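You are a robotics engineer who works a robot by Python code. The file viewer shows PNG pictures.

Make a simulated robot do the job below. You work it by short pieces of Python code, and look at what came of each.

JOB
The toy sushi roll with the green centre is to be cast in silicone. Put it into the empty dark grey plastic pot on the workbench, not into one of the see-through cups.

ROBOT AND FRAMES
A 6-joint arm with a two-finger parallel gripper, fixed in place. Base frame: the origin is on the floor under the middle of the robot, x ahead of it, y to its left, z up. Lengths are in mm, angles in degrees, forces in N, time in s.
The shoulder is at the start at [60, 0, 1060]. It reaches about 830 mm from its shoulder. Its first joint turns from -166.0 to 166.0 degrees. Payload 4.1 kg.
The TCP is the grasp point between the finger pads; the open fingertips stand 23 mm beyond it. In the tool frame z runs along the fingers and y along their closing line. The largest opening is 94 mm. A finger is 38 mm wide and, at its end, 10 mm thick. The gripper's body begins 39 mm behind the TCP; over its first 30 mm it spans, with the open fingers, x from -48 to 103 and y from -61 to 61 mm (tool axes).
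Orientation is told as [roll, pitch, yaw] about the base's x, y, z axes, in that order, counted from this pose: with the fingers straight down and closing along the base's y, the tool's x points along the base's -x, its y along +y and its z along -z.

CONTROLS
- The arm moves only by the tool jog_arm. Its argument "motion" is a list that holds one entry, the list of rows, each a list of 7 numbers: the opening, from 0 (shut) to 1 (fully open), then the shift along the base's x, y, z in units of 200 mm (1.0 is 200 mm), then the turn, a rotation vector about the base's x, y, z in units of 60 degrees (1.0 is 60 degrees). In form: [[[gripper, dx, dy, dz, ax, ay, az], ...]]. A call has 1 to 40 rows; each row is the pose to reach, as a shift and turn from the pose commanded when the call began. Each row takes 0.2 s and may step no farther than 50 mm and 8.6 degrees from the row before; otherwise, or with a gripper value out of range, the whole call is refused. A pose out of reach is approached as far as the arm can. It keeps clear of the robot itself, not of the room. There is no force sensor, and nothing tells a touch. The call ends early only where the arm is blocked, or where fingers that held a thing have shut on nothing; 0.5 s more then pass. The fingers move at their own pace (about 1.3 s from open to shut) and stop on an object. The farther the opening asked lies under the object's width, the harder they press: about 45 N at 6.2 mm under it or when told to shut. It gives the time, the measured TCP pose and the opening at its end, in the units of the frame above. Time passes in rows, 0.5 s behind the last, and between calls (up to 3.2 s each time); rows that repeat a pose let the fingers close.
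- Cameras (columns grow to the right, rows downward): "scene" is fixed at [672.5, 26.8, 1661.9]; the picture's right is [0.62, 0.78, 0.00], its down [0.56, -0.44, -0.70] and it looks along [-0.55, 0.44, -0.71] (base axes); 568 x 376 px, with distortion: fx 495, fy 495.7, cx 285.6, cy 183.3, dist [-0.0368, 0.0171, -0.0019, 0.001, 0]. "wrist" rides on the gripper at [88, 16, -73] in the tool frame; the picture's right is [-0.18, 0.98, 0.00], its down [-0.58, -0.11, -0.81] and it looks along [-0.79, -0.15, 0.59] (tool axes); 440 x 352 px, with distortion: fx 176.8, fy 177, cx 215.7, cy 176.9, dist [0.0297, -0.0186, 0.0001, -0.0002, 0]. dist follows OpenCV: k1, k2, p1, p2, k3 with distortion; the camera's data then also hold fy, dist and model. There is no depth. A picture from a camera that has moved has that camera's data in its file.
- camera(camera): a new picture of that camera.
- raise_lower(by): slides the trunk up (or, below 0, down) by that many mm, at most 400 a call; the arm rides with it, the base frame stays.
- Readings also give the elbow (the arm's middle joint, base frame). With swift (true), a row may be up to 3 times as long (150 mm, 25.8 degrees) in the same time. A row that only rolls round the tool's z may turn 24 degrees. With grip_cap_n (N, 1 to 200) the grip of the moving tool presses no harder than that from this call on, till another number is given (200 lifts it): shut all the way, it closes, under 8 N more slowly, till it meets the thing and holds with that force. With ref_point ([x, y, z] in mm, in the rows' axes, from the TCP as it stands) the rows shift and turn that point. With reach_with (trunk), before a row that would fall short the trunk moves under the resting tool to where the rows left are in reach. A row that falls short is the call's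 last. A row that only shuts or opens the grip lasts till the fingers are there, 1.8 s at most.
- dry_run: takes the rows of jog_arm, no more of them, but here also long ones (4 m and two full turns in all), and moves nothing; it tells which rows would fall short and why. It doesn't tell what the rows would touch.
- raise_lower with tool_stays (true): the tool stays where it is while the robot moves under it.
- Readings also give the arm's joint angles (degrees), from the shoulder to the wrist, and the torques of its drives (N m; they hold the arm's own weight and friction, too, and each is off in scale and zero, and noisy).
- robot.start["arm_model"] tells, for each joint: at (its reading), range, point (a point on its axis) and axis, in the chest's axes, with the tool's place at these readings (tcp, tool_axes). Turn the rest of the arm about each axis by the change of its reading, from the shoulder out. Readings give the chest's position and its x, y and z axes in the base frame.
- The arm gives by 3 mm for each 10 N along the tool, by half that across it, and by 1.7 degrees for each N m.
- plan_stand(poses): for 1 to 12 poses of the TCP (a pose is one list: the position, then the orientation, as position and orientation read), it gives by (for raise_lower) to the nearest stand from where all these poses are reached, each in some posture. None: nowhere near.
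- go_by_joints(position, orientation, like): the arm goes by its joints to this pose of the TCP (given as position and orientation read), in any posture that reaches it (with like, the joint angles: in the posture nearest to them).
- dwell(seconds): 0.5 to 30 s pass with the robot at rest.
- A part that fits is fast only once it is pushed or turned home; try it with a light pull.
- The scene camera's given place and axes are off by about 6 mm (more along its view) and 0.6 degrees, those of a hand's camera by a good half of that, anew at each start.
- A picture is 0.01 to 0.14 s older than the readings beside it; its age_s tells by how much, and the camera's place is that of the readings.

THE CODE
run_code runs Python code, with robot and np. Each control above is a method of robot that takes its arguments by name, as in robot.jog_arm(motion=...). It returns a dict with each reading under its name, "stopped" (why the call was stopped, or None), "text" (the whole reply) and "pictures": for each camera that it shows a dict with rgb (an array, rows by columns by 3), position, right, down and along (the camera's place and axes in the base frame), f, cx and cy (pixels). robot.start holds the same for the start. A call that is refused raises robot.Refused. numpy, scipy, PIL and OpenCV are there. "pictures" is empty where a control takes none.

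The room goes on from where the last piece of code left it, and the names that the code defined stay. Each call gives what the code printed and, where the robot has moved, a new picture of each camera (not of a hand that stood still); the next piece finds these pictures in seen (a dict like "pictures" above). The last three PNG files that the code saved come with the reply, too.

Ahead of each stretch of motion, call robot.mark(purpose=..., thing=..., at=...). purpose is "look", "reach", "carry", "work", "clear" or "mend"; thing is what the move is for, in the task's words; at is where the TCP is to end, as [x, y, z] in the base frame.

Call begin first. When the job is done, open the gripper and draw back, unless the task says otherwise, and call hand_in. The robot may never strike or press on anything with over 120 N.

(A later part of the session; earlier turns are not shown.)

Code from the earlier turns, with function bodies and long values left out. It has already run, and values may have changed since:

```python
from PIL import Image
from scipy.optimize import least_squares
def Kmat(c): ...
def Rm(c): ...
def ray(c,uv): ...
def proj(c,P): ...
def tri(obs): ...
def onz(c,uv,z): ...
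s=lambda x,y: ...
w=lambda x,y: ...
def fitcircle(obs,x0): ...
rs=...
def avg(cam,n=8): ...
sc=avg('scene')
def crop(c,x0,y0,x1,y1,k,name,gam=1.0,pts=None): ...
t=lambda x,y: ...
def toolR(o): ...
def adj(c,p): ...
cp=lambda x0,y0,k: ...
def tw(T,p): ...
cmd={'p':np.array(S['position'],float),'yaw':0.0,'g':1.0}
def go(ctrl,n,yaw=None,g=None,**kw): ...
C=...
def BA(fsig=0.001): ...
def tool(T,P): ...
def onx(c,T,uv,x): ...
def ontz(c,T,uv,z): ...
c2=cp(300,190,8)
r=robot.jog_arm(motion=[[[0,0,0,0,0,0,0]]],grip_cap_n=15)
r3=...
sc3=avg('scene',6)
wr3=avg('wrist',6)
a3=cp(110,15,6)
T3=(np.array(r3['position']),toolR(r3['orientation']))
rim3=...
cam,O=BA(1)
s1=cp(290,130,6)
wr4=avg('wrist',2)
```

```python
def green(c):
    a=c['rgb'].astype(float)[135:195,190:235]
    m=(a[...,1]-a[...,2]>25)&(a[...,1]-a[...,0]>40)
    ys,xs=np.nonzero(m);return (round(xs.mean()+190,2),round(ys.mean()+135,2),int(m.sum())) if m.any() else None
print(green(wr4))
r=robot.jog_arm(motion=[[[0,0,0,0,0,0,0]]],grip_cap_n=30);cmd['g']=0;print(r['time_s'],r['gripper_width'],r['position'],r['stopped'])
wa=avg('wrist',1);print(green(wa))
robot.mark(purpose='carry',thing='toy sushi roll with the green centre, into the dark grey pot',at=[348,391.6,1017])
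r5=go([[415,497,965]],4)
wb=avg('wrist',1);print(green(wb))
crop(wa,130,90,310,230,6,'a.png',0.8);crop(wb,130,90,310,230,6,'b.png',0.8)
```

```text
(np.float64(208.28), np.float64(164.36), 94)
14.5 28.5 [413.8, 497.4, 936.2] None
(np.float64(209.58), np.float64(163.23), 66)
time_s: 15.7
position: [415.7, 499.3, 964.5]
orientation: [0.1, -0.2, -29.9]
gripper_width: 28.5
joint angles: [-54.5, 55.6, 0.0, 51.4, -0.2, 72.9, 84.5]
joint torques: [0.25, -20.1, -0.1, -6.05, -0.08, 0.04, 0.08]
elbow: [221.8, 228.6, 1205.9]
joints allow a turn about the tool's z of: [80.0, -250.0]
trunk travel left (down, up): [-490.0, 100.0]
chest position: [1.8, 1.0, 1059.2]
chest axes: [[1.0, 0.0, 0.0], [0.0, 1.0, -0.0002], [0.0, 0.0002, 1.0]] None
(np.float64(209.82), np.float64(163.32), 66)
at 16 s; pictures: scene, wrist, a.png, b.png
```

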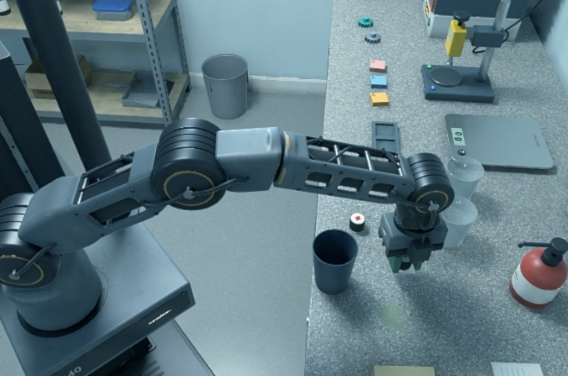

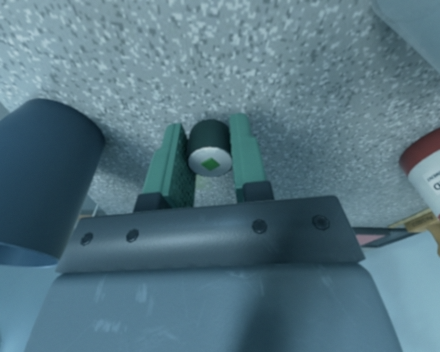

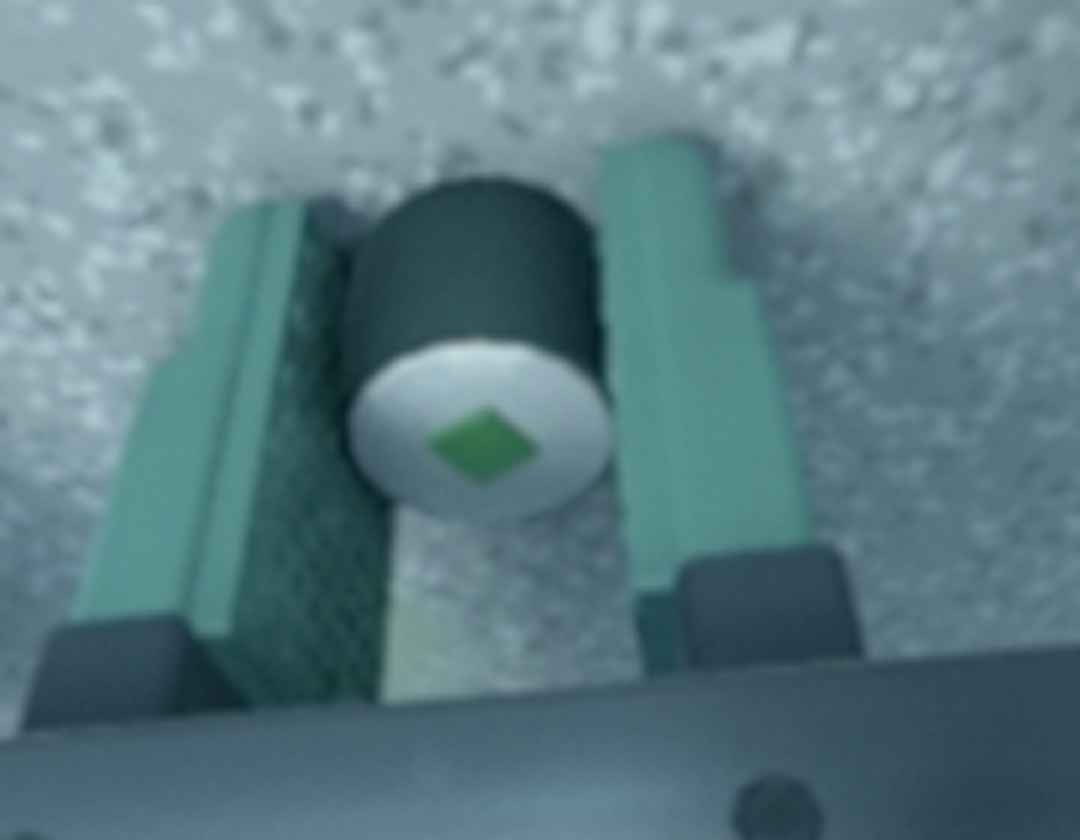

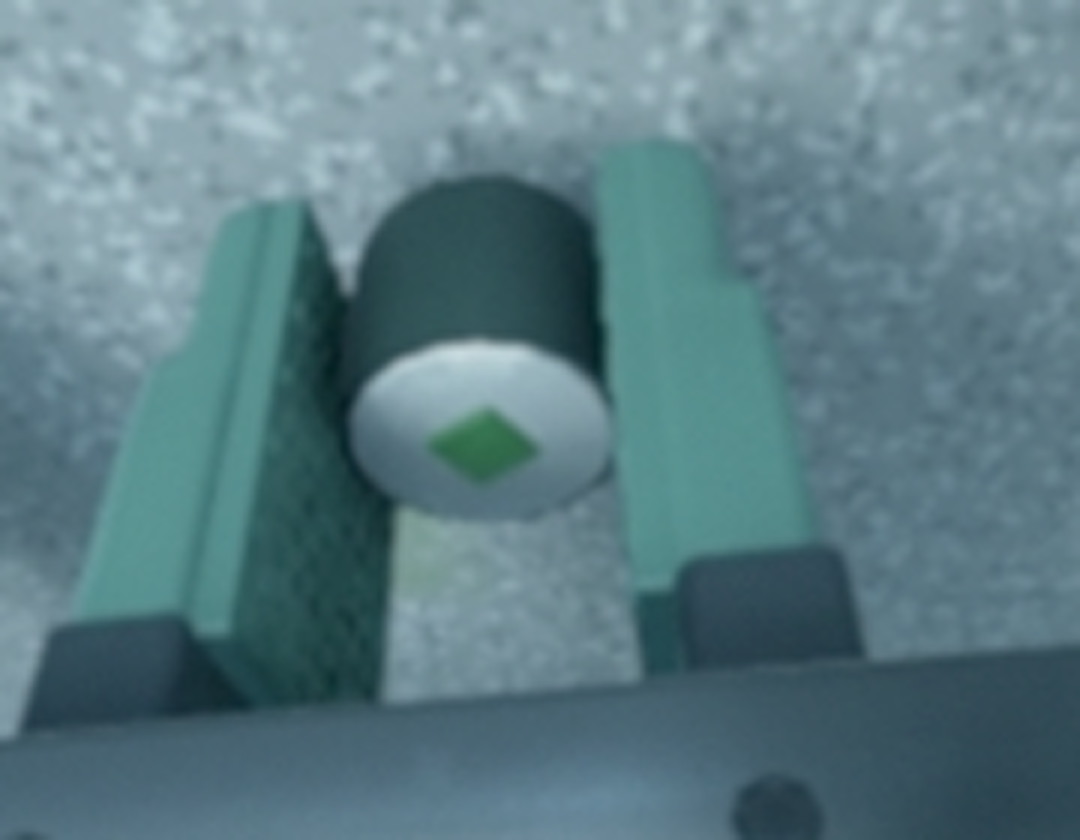

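```python
r6=go([[415,497,1050],[415,497,1080],[348,391.4,1090],[348,391.4,1041]],13)
sc6=avg('scene',4);wr6=avg('wrist',4);print(green(wr6))
crop(wr6,130,60,300,220,7,'a.png',0.7)
crop(sc6,290,170,400,300,9,'c.png',0.7)
```

```text
time_s: 18.7
position: [348.1, 391.5, 1039.9]
orientation: [0.1, -0.2, -29.9]
gripper_width: 28.5
joint angles: [-53.8, 25.0, 0.0, 90.0, -0.2, 64.9, 83.8]
joint torques: [-0.37, -14.13, -0.28, -6.5, -0.13, 0.06, 0.12]
elbow: [156.0, 133.3, 1327.7]
joints allow a turn about the tool's z of: [80.0, -250.0]
trunk travel left (down, up): [-490.0, 100.0]
chest position: [1.8, 1.0, 1059.2]
chest axes: [[1.0, 0.0, 0.0], [0.0, 1.0, -0.0001], [0.0, 0.0001, 1.0]] None
(np.float64(209.73), np.float64(163.37), 86)
at 19 s; pictures: scene, wrist, a.png, c.png
```

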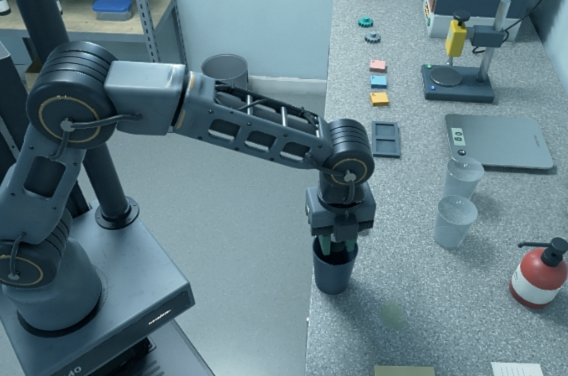

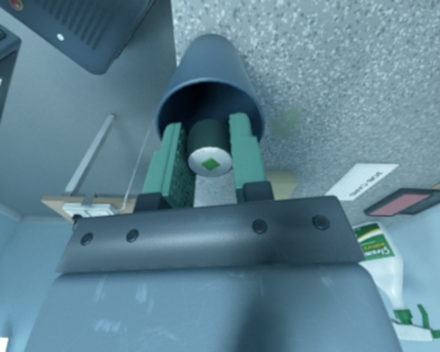

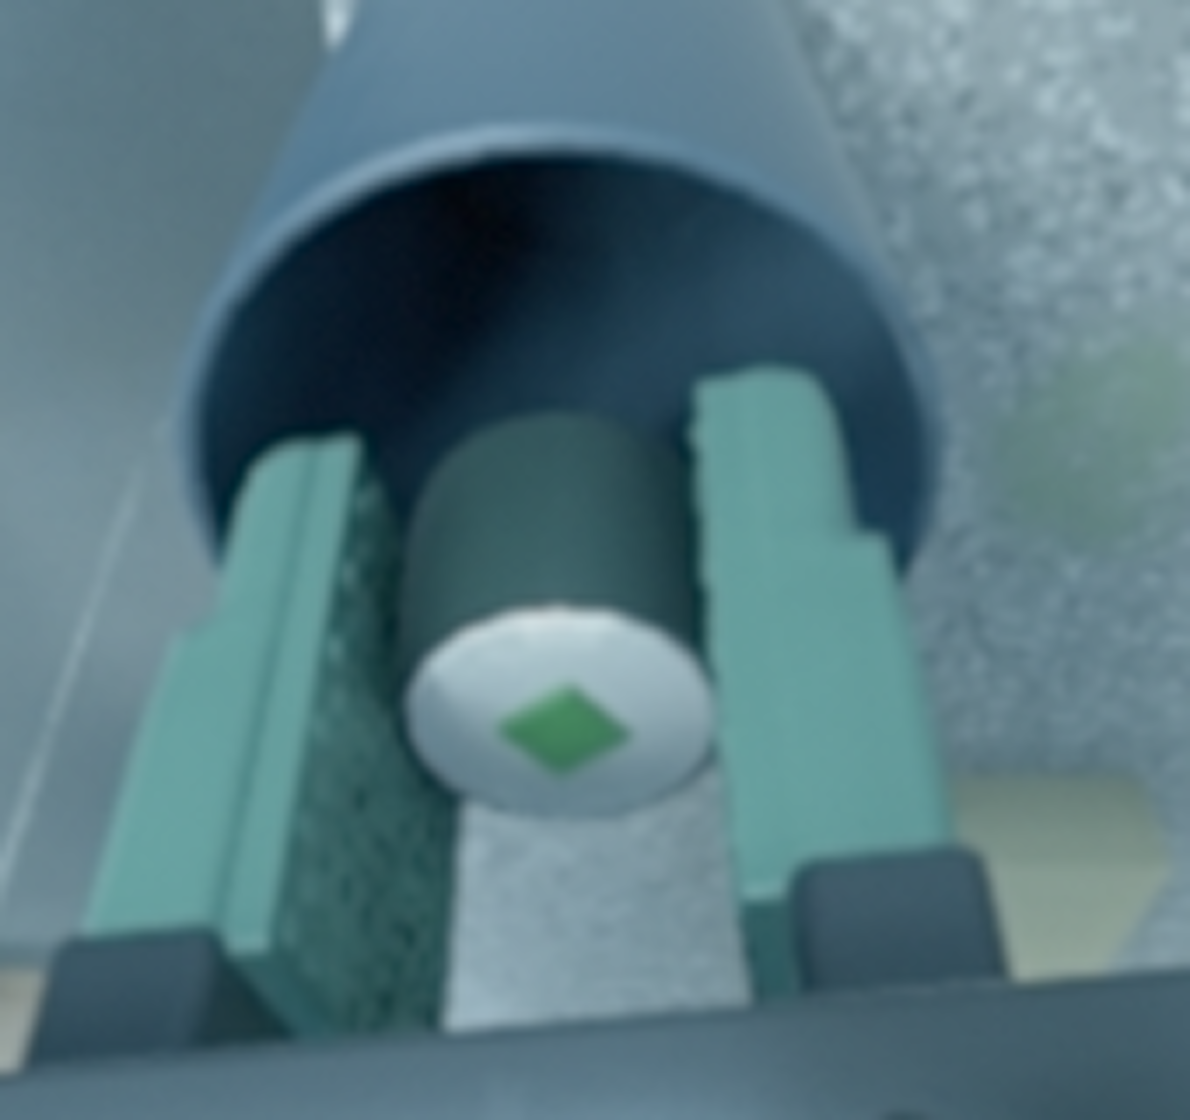

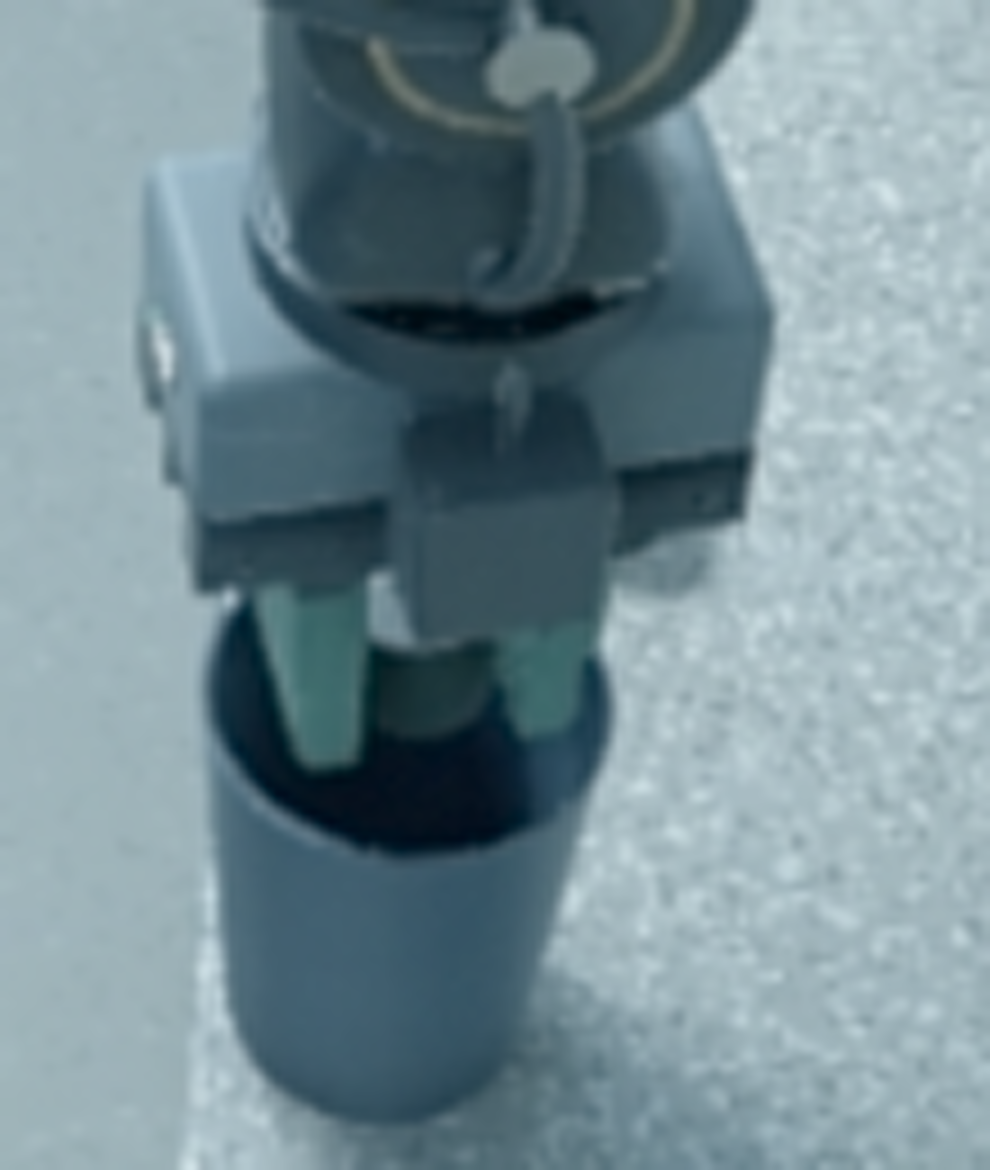

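```python
a6=cp(130,60,7);c6=cp(290,170,9)
T6=(np.array(r6['position']),toolR(r6['orientation']))
cw=cam('w',wr6);cs=cam('s',sc6)
print(T6[1].T@(wr6['position']-T6[0]))
mid=[a6(*p) for p in [(205,540),(191,430),(222,310),(300,215),(420,155),(550,137),(680,158),(800,218),(890,315),(933,440),(915,550)]]
inn=[a6(*p) for p in [(212,530),(201,430),(232,318),(308,225),(425,167),(550,149),(678,168),(795,228),(882,322),(924,440),(908,545)]]
for z in (1008,1009.3,1010.5):
  for pts in (mid,inn):
    X=np.array([onz(cw,p,z) for p in pts]);o=least_squares(lambda q:np.linalg.norm(X[:,:2]-q[:2],axis=1)-q[2],[348,391,36]);print(z,tool(T6,np.array([*o.x[:2],z])),round(o.x[2],1),np.round(o.fun,1))
print('tips w',[ontz(cw,T6,a6(*p),23.2) for p in [(362,433),(695,383),(268,445),(815,365)]])
print('tips s',[ontz(cs,T6,c6(*p),23.2) for p in [(300,778),(358,768),(522,742),(573,733)]], tool(T6,np.array([*least_squares(lambda q:[np.linalg.norm(onz(cs,p,1009.3)[:2]-q[:2])-q[2] for p in rs],[348,391,36]).x[:2],1009.3])))
```

```text
[ 87.89714976  15.42020484 -74.28047083]
1008 [-1.9 -0.9 31.9] 38.0 [ 0.2 -0.5 -0.2  0.3  0.3  0.2 -0.  -0.2 -0.4 -0.   0.3]
1008 [-1.8 -0.8 31.9] 37.0 [ 0.2 -0.4 -0.2  0.3  0.2  0.2  0.1 -0.2 -0.4  0.   0.3]
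1009.3 [-0.9 -0.7 30.6] 37.5 [ 0.2 -0.5 -0.2  0.3  0.3  0.2 -0.  -0.2 -0.4 -0.   0.3]
1009.3 [-0.8 -0.6 30.6] 36.5 [ 0.2 -0.4 -0.2  0.3  0.2  0.2  0.1 -0.2 -0.4  0.   0.3]
1010.5 [ 0.1 -0.5 29.4] 37.1 [ 0.2 -0.5 -0.2  0.3  0.3  0.2 -0.  -0.2 -0.4 -0.   0.3]
1010.5 [ 0.2 -0.4 29.4] 36.1 [ 0.2 -0.4 -0.2  0.3  0.2  0.2  0.1 -0.2 -0.4  0.   0.3]
tips w [array([ 17.7, -15.1,  23.2]), array([17.2, 14.9, 23.2]), array([ 18. , -23.8,  23.2]), array([17.1, 25.2, 23.2])]
tips s [array([-20. , -25.8,  23.2]), array([-19.6, -15.1,  23.2]), array([-19.1,  15.1,  23.2]), array([-18.8,  24.6,  23.2])] [ 0.7 -0.5 30.6]
at 19 s; pictures: none, as the robot has not moved
```

```python
r7=go([[347.9,390.9,1016]],5)
robot.mark(purpose='clear',thing='toy sushi roll with the green centre, in the dark grey pot',at=[348,391,1016])
r=robot.jog_arm(motion=[[[33/94,0,0,0,0,0,0]]]);cmd['g']=33/94;print(r['gripper_width'],r['stopped'])
sc7=avg('scene',4);wr7=avg('wrist',4);print(green(wr7))
crop(wr7,130,60,300,220,6,'a.png',0.7)
crop(sc7,290,170,400,300,9,'c.png',0.7)
```

```text
time_s: 19.9
position: [346.4, 389.8, 1016.4]
orientation: [0.1, -0.2, -29.9]
gripper_width: 28.5
joint angles: [-53.7, 26.3, 0.0, 92.4, -0.2, 61.1, 83.7]
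joint torques: [-0.21, -14.66, -0.41, -5.81, -0.07, -0.1, 0.12]
elbow: [159.9, 139.0, 1323.7]
joints allow a turn about the tool's z of: [80.0, -250.0]
trunk travel left (down, up): [-490.0, 100.0]
chest position: [1.8, 0.9, 1059.2]
chest axes: [[1.0, 0.0, 0.0], [0.0, 1.0, -0.0001], [0.0, 0.0001, 1.0]] None
33.4 None
None
at 21 s; pictures: scene, wrist, a.png, c.png
```

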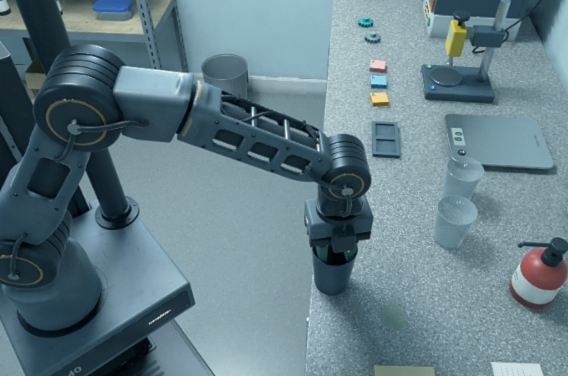

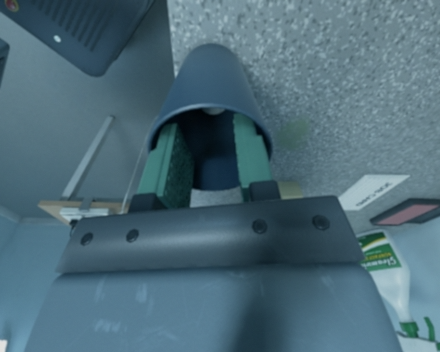

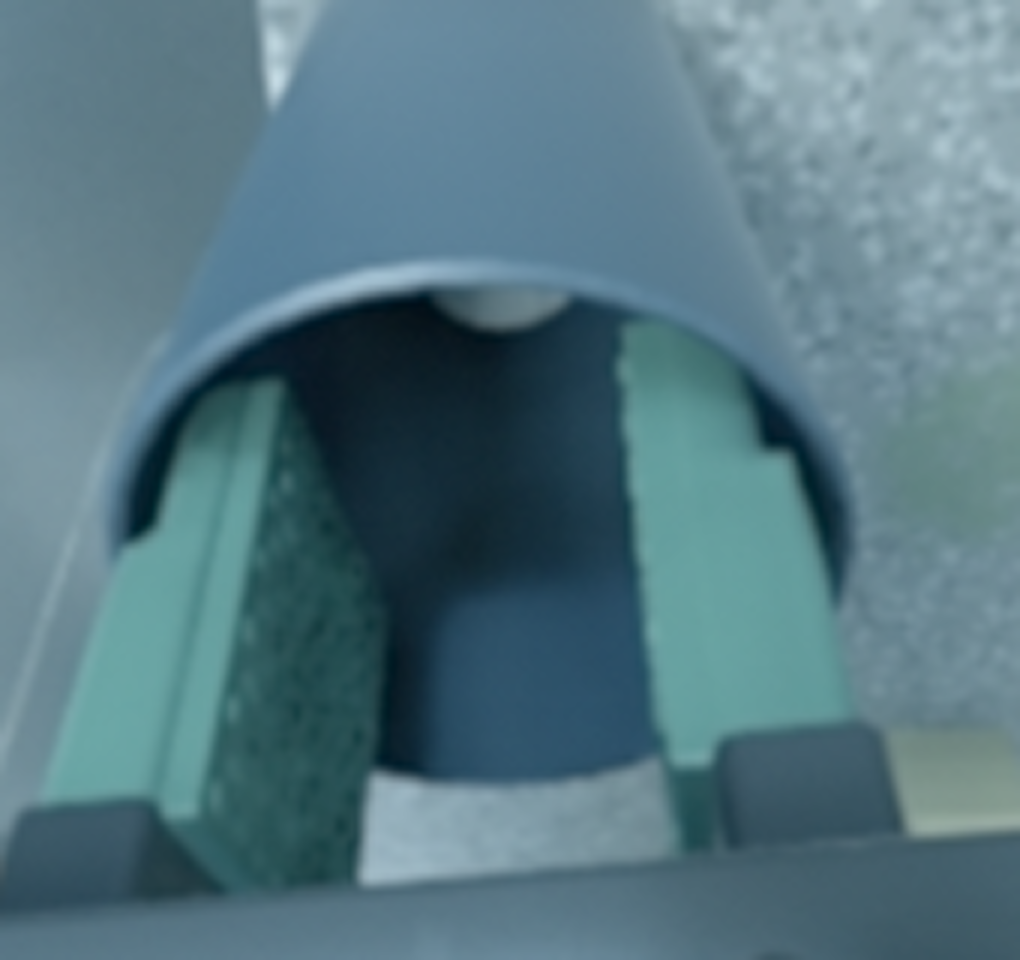

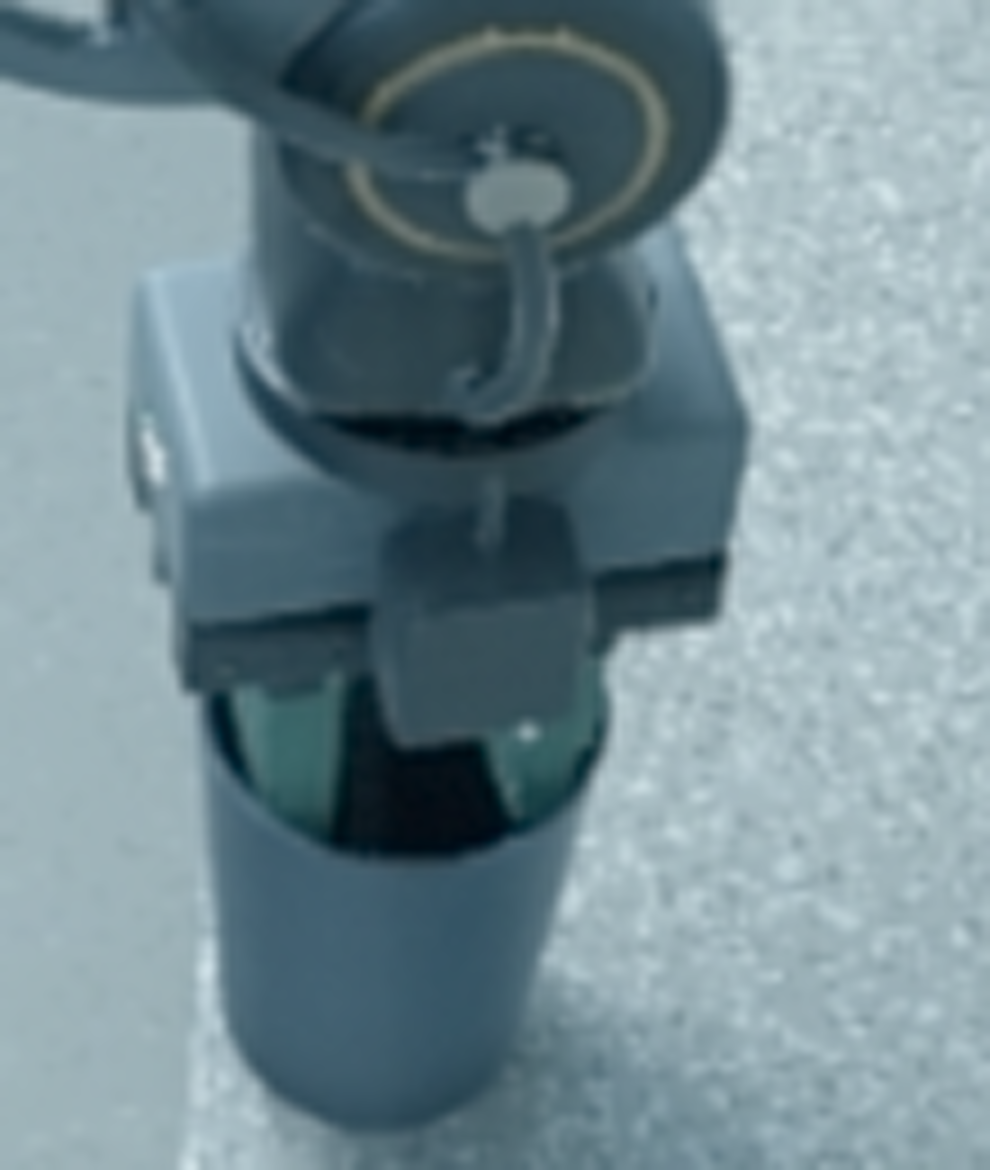

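```python
robot.mark(purpose='clear',thing='dark grey plastic pot',at=[348,391,1146])
dz=[4,14,30,50,72,94,112,124,130]
gg=[33,33,33,33,50,68,84,94,94]
r8=robot.jog_arm(motion=[[[g_/94,0,0,z/200,0,0,0] for g_,z in zip(gg,dz)]]);print(r8['text'])
sc8=avg('scene',4);wr8=avg('wrist',4)
crop(wr8,150,0,300,140,7,'a.png',0.7)
Image.fromarray(np.hstack([sc['rgb'][:,290:],sc8['rgb'][:,290:]]).astype(np.uint8)).resize((1668,1128),Image.LANCZOS).save('c.png')
```

```text
time_s: 23.0
position: [349.8, 390.4, 1146.9]
orientation: [0.2, -0.2, -29.9]
gripper_width: 93.8
joint angles: [-53.6, 21.2, 0.0, 77.2, -0.2, 81.4, 83.5]
joint torques: [0.02, -14.01, -0.2, -6.22, -0.03, -0.03, 0.08]
elbow: [146.2, 117.6, 1339.4]
joints allow a turn about the tool's z of: [80.0, -250.0]
trunk travel left (down, up): [-490.0, 100.0]
chest position: [1.8, 1.0, 1059.2]
chest axes: [[1.0, 0.0, 0.0], [0.0, 1.0, -0.0002], [0.0, 0.0002, 1.0]]
at 23 s; pictures: scene, wrist, a.png, c.png
```

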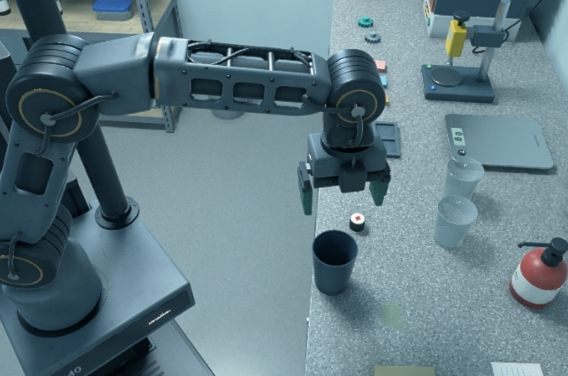

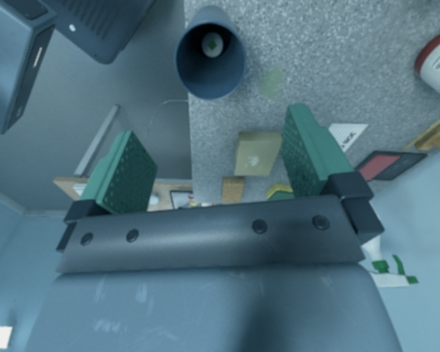

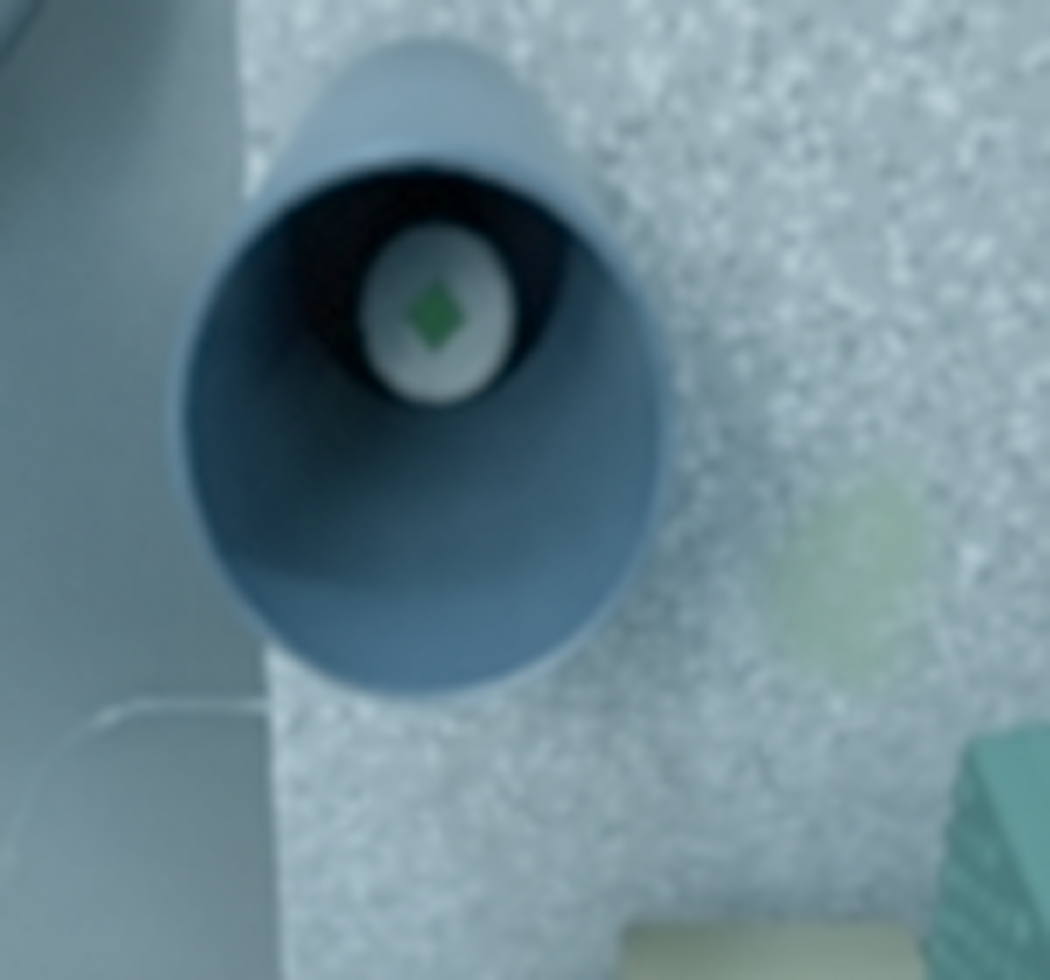

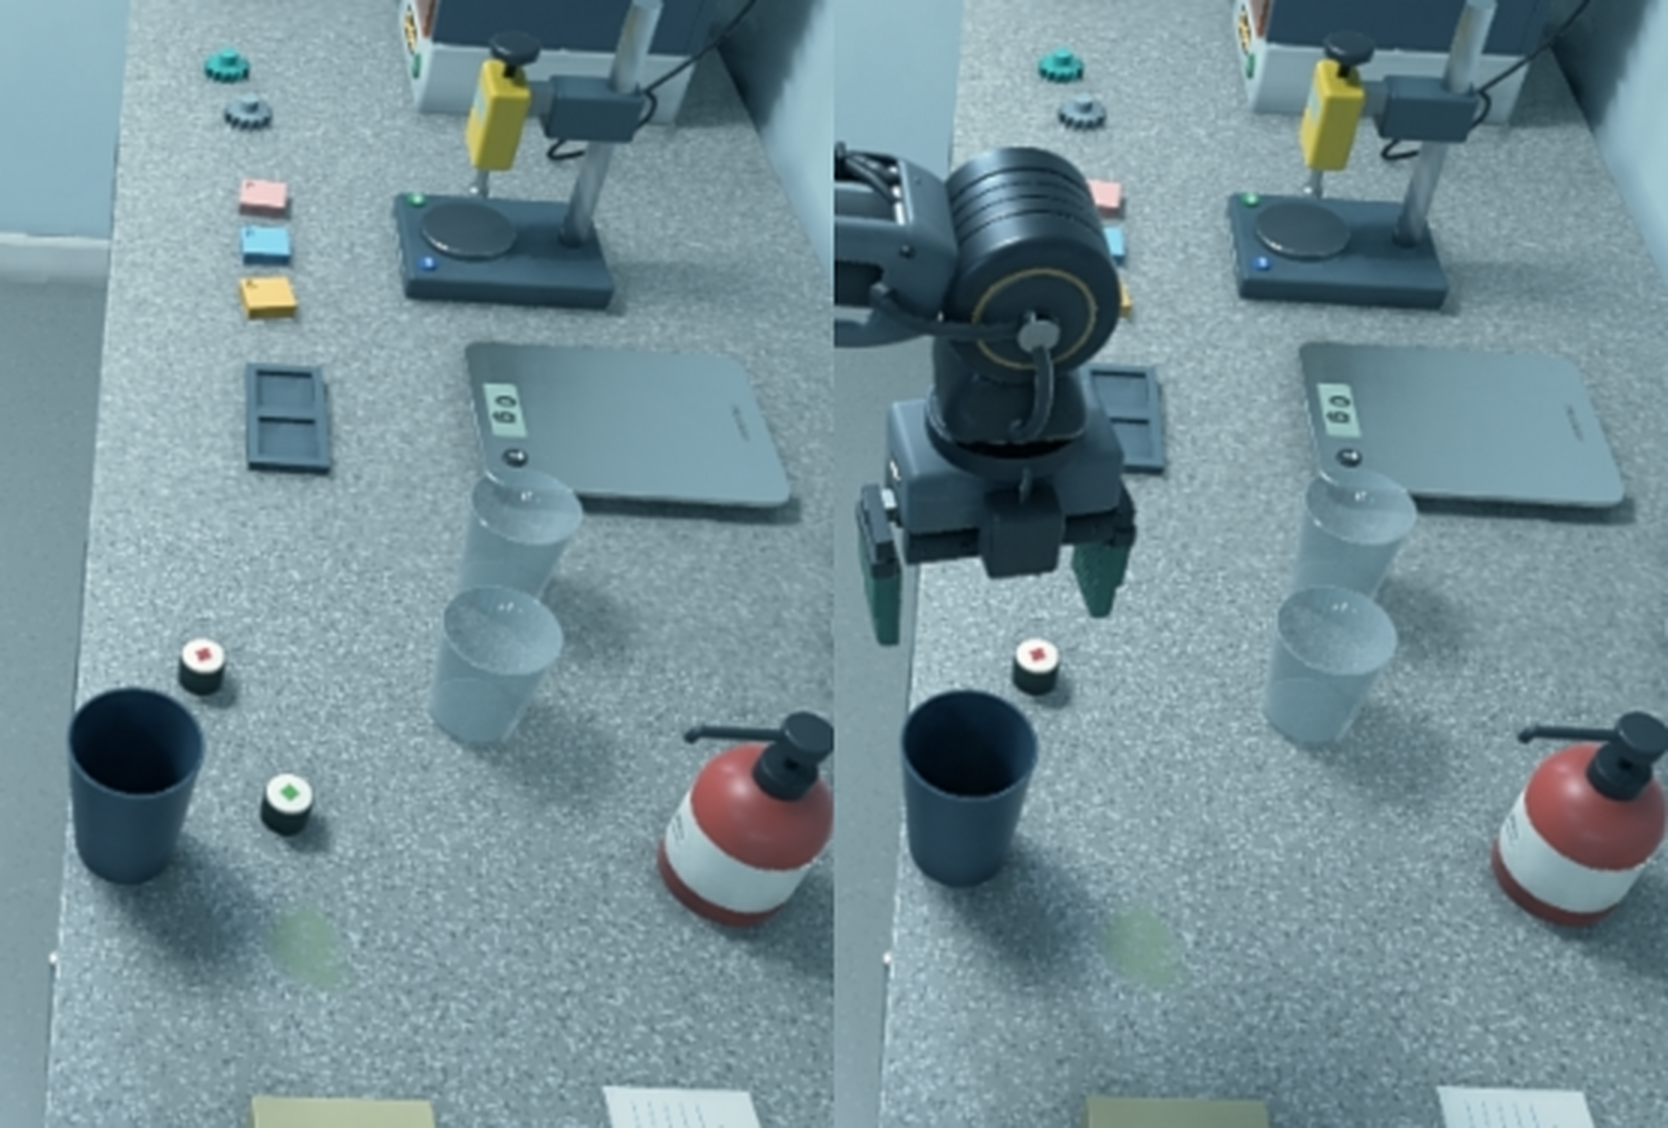

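Request:
hand_in()

```text
Handed in.
```

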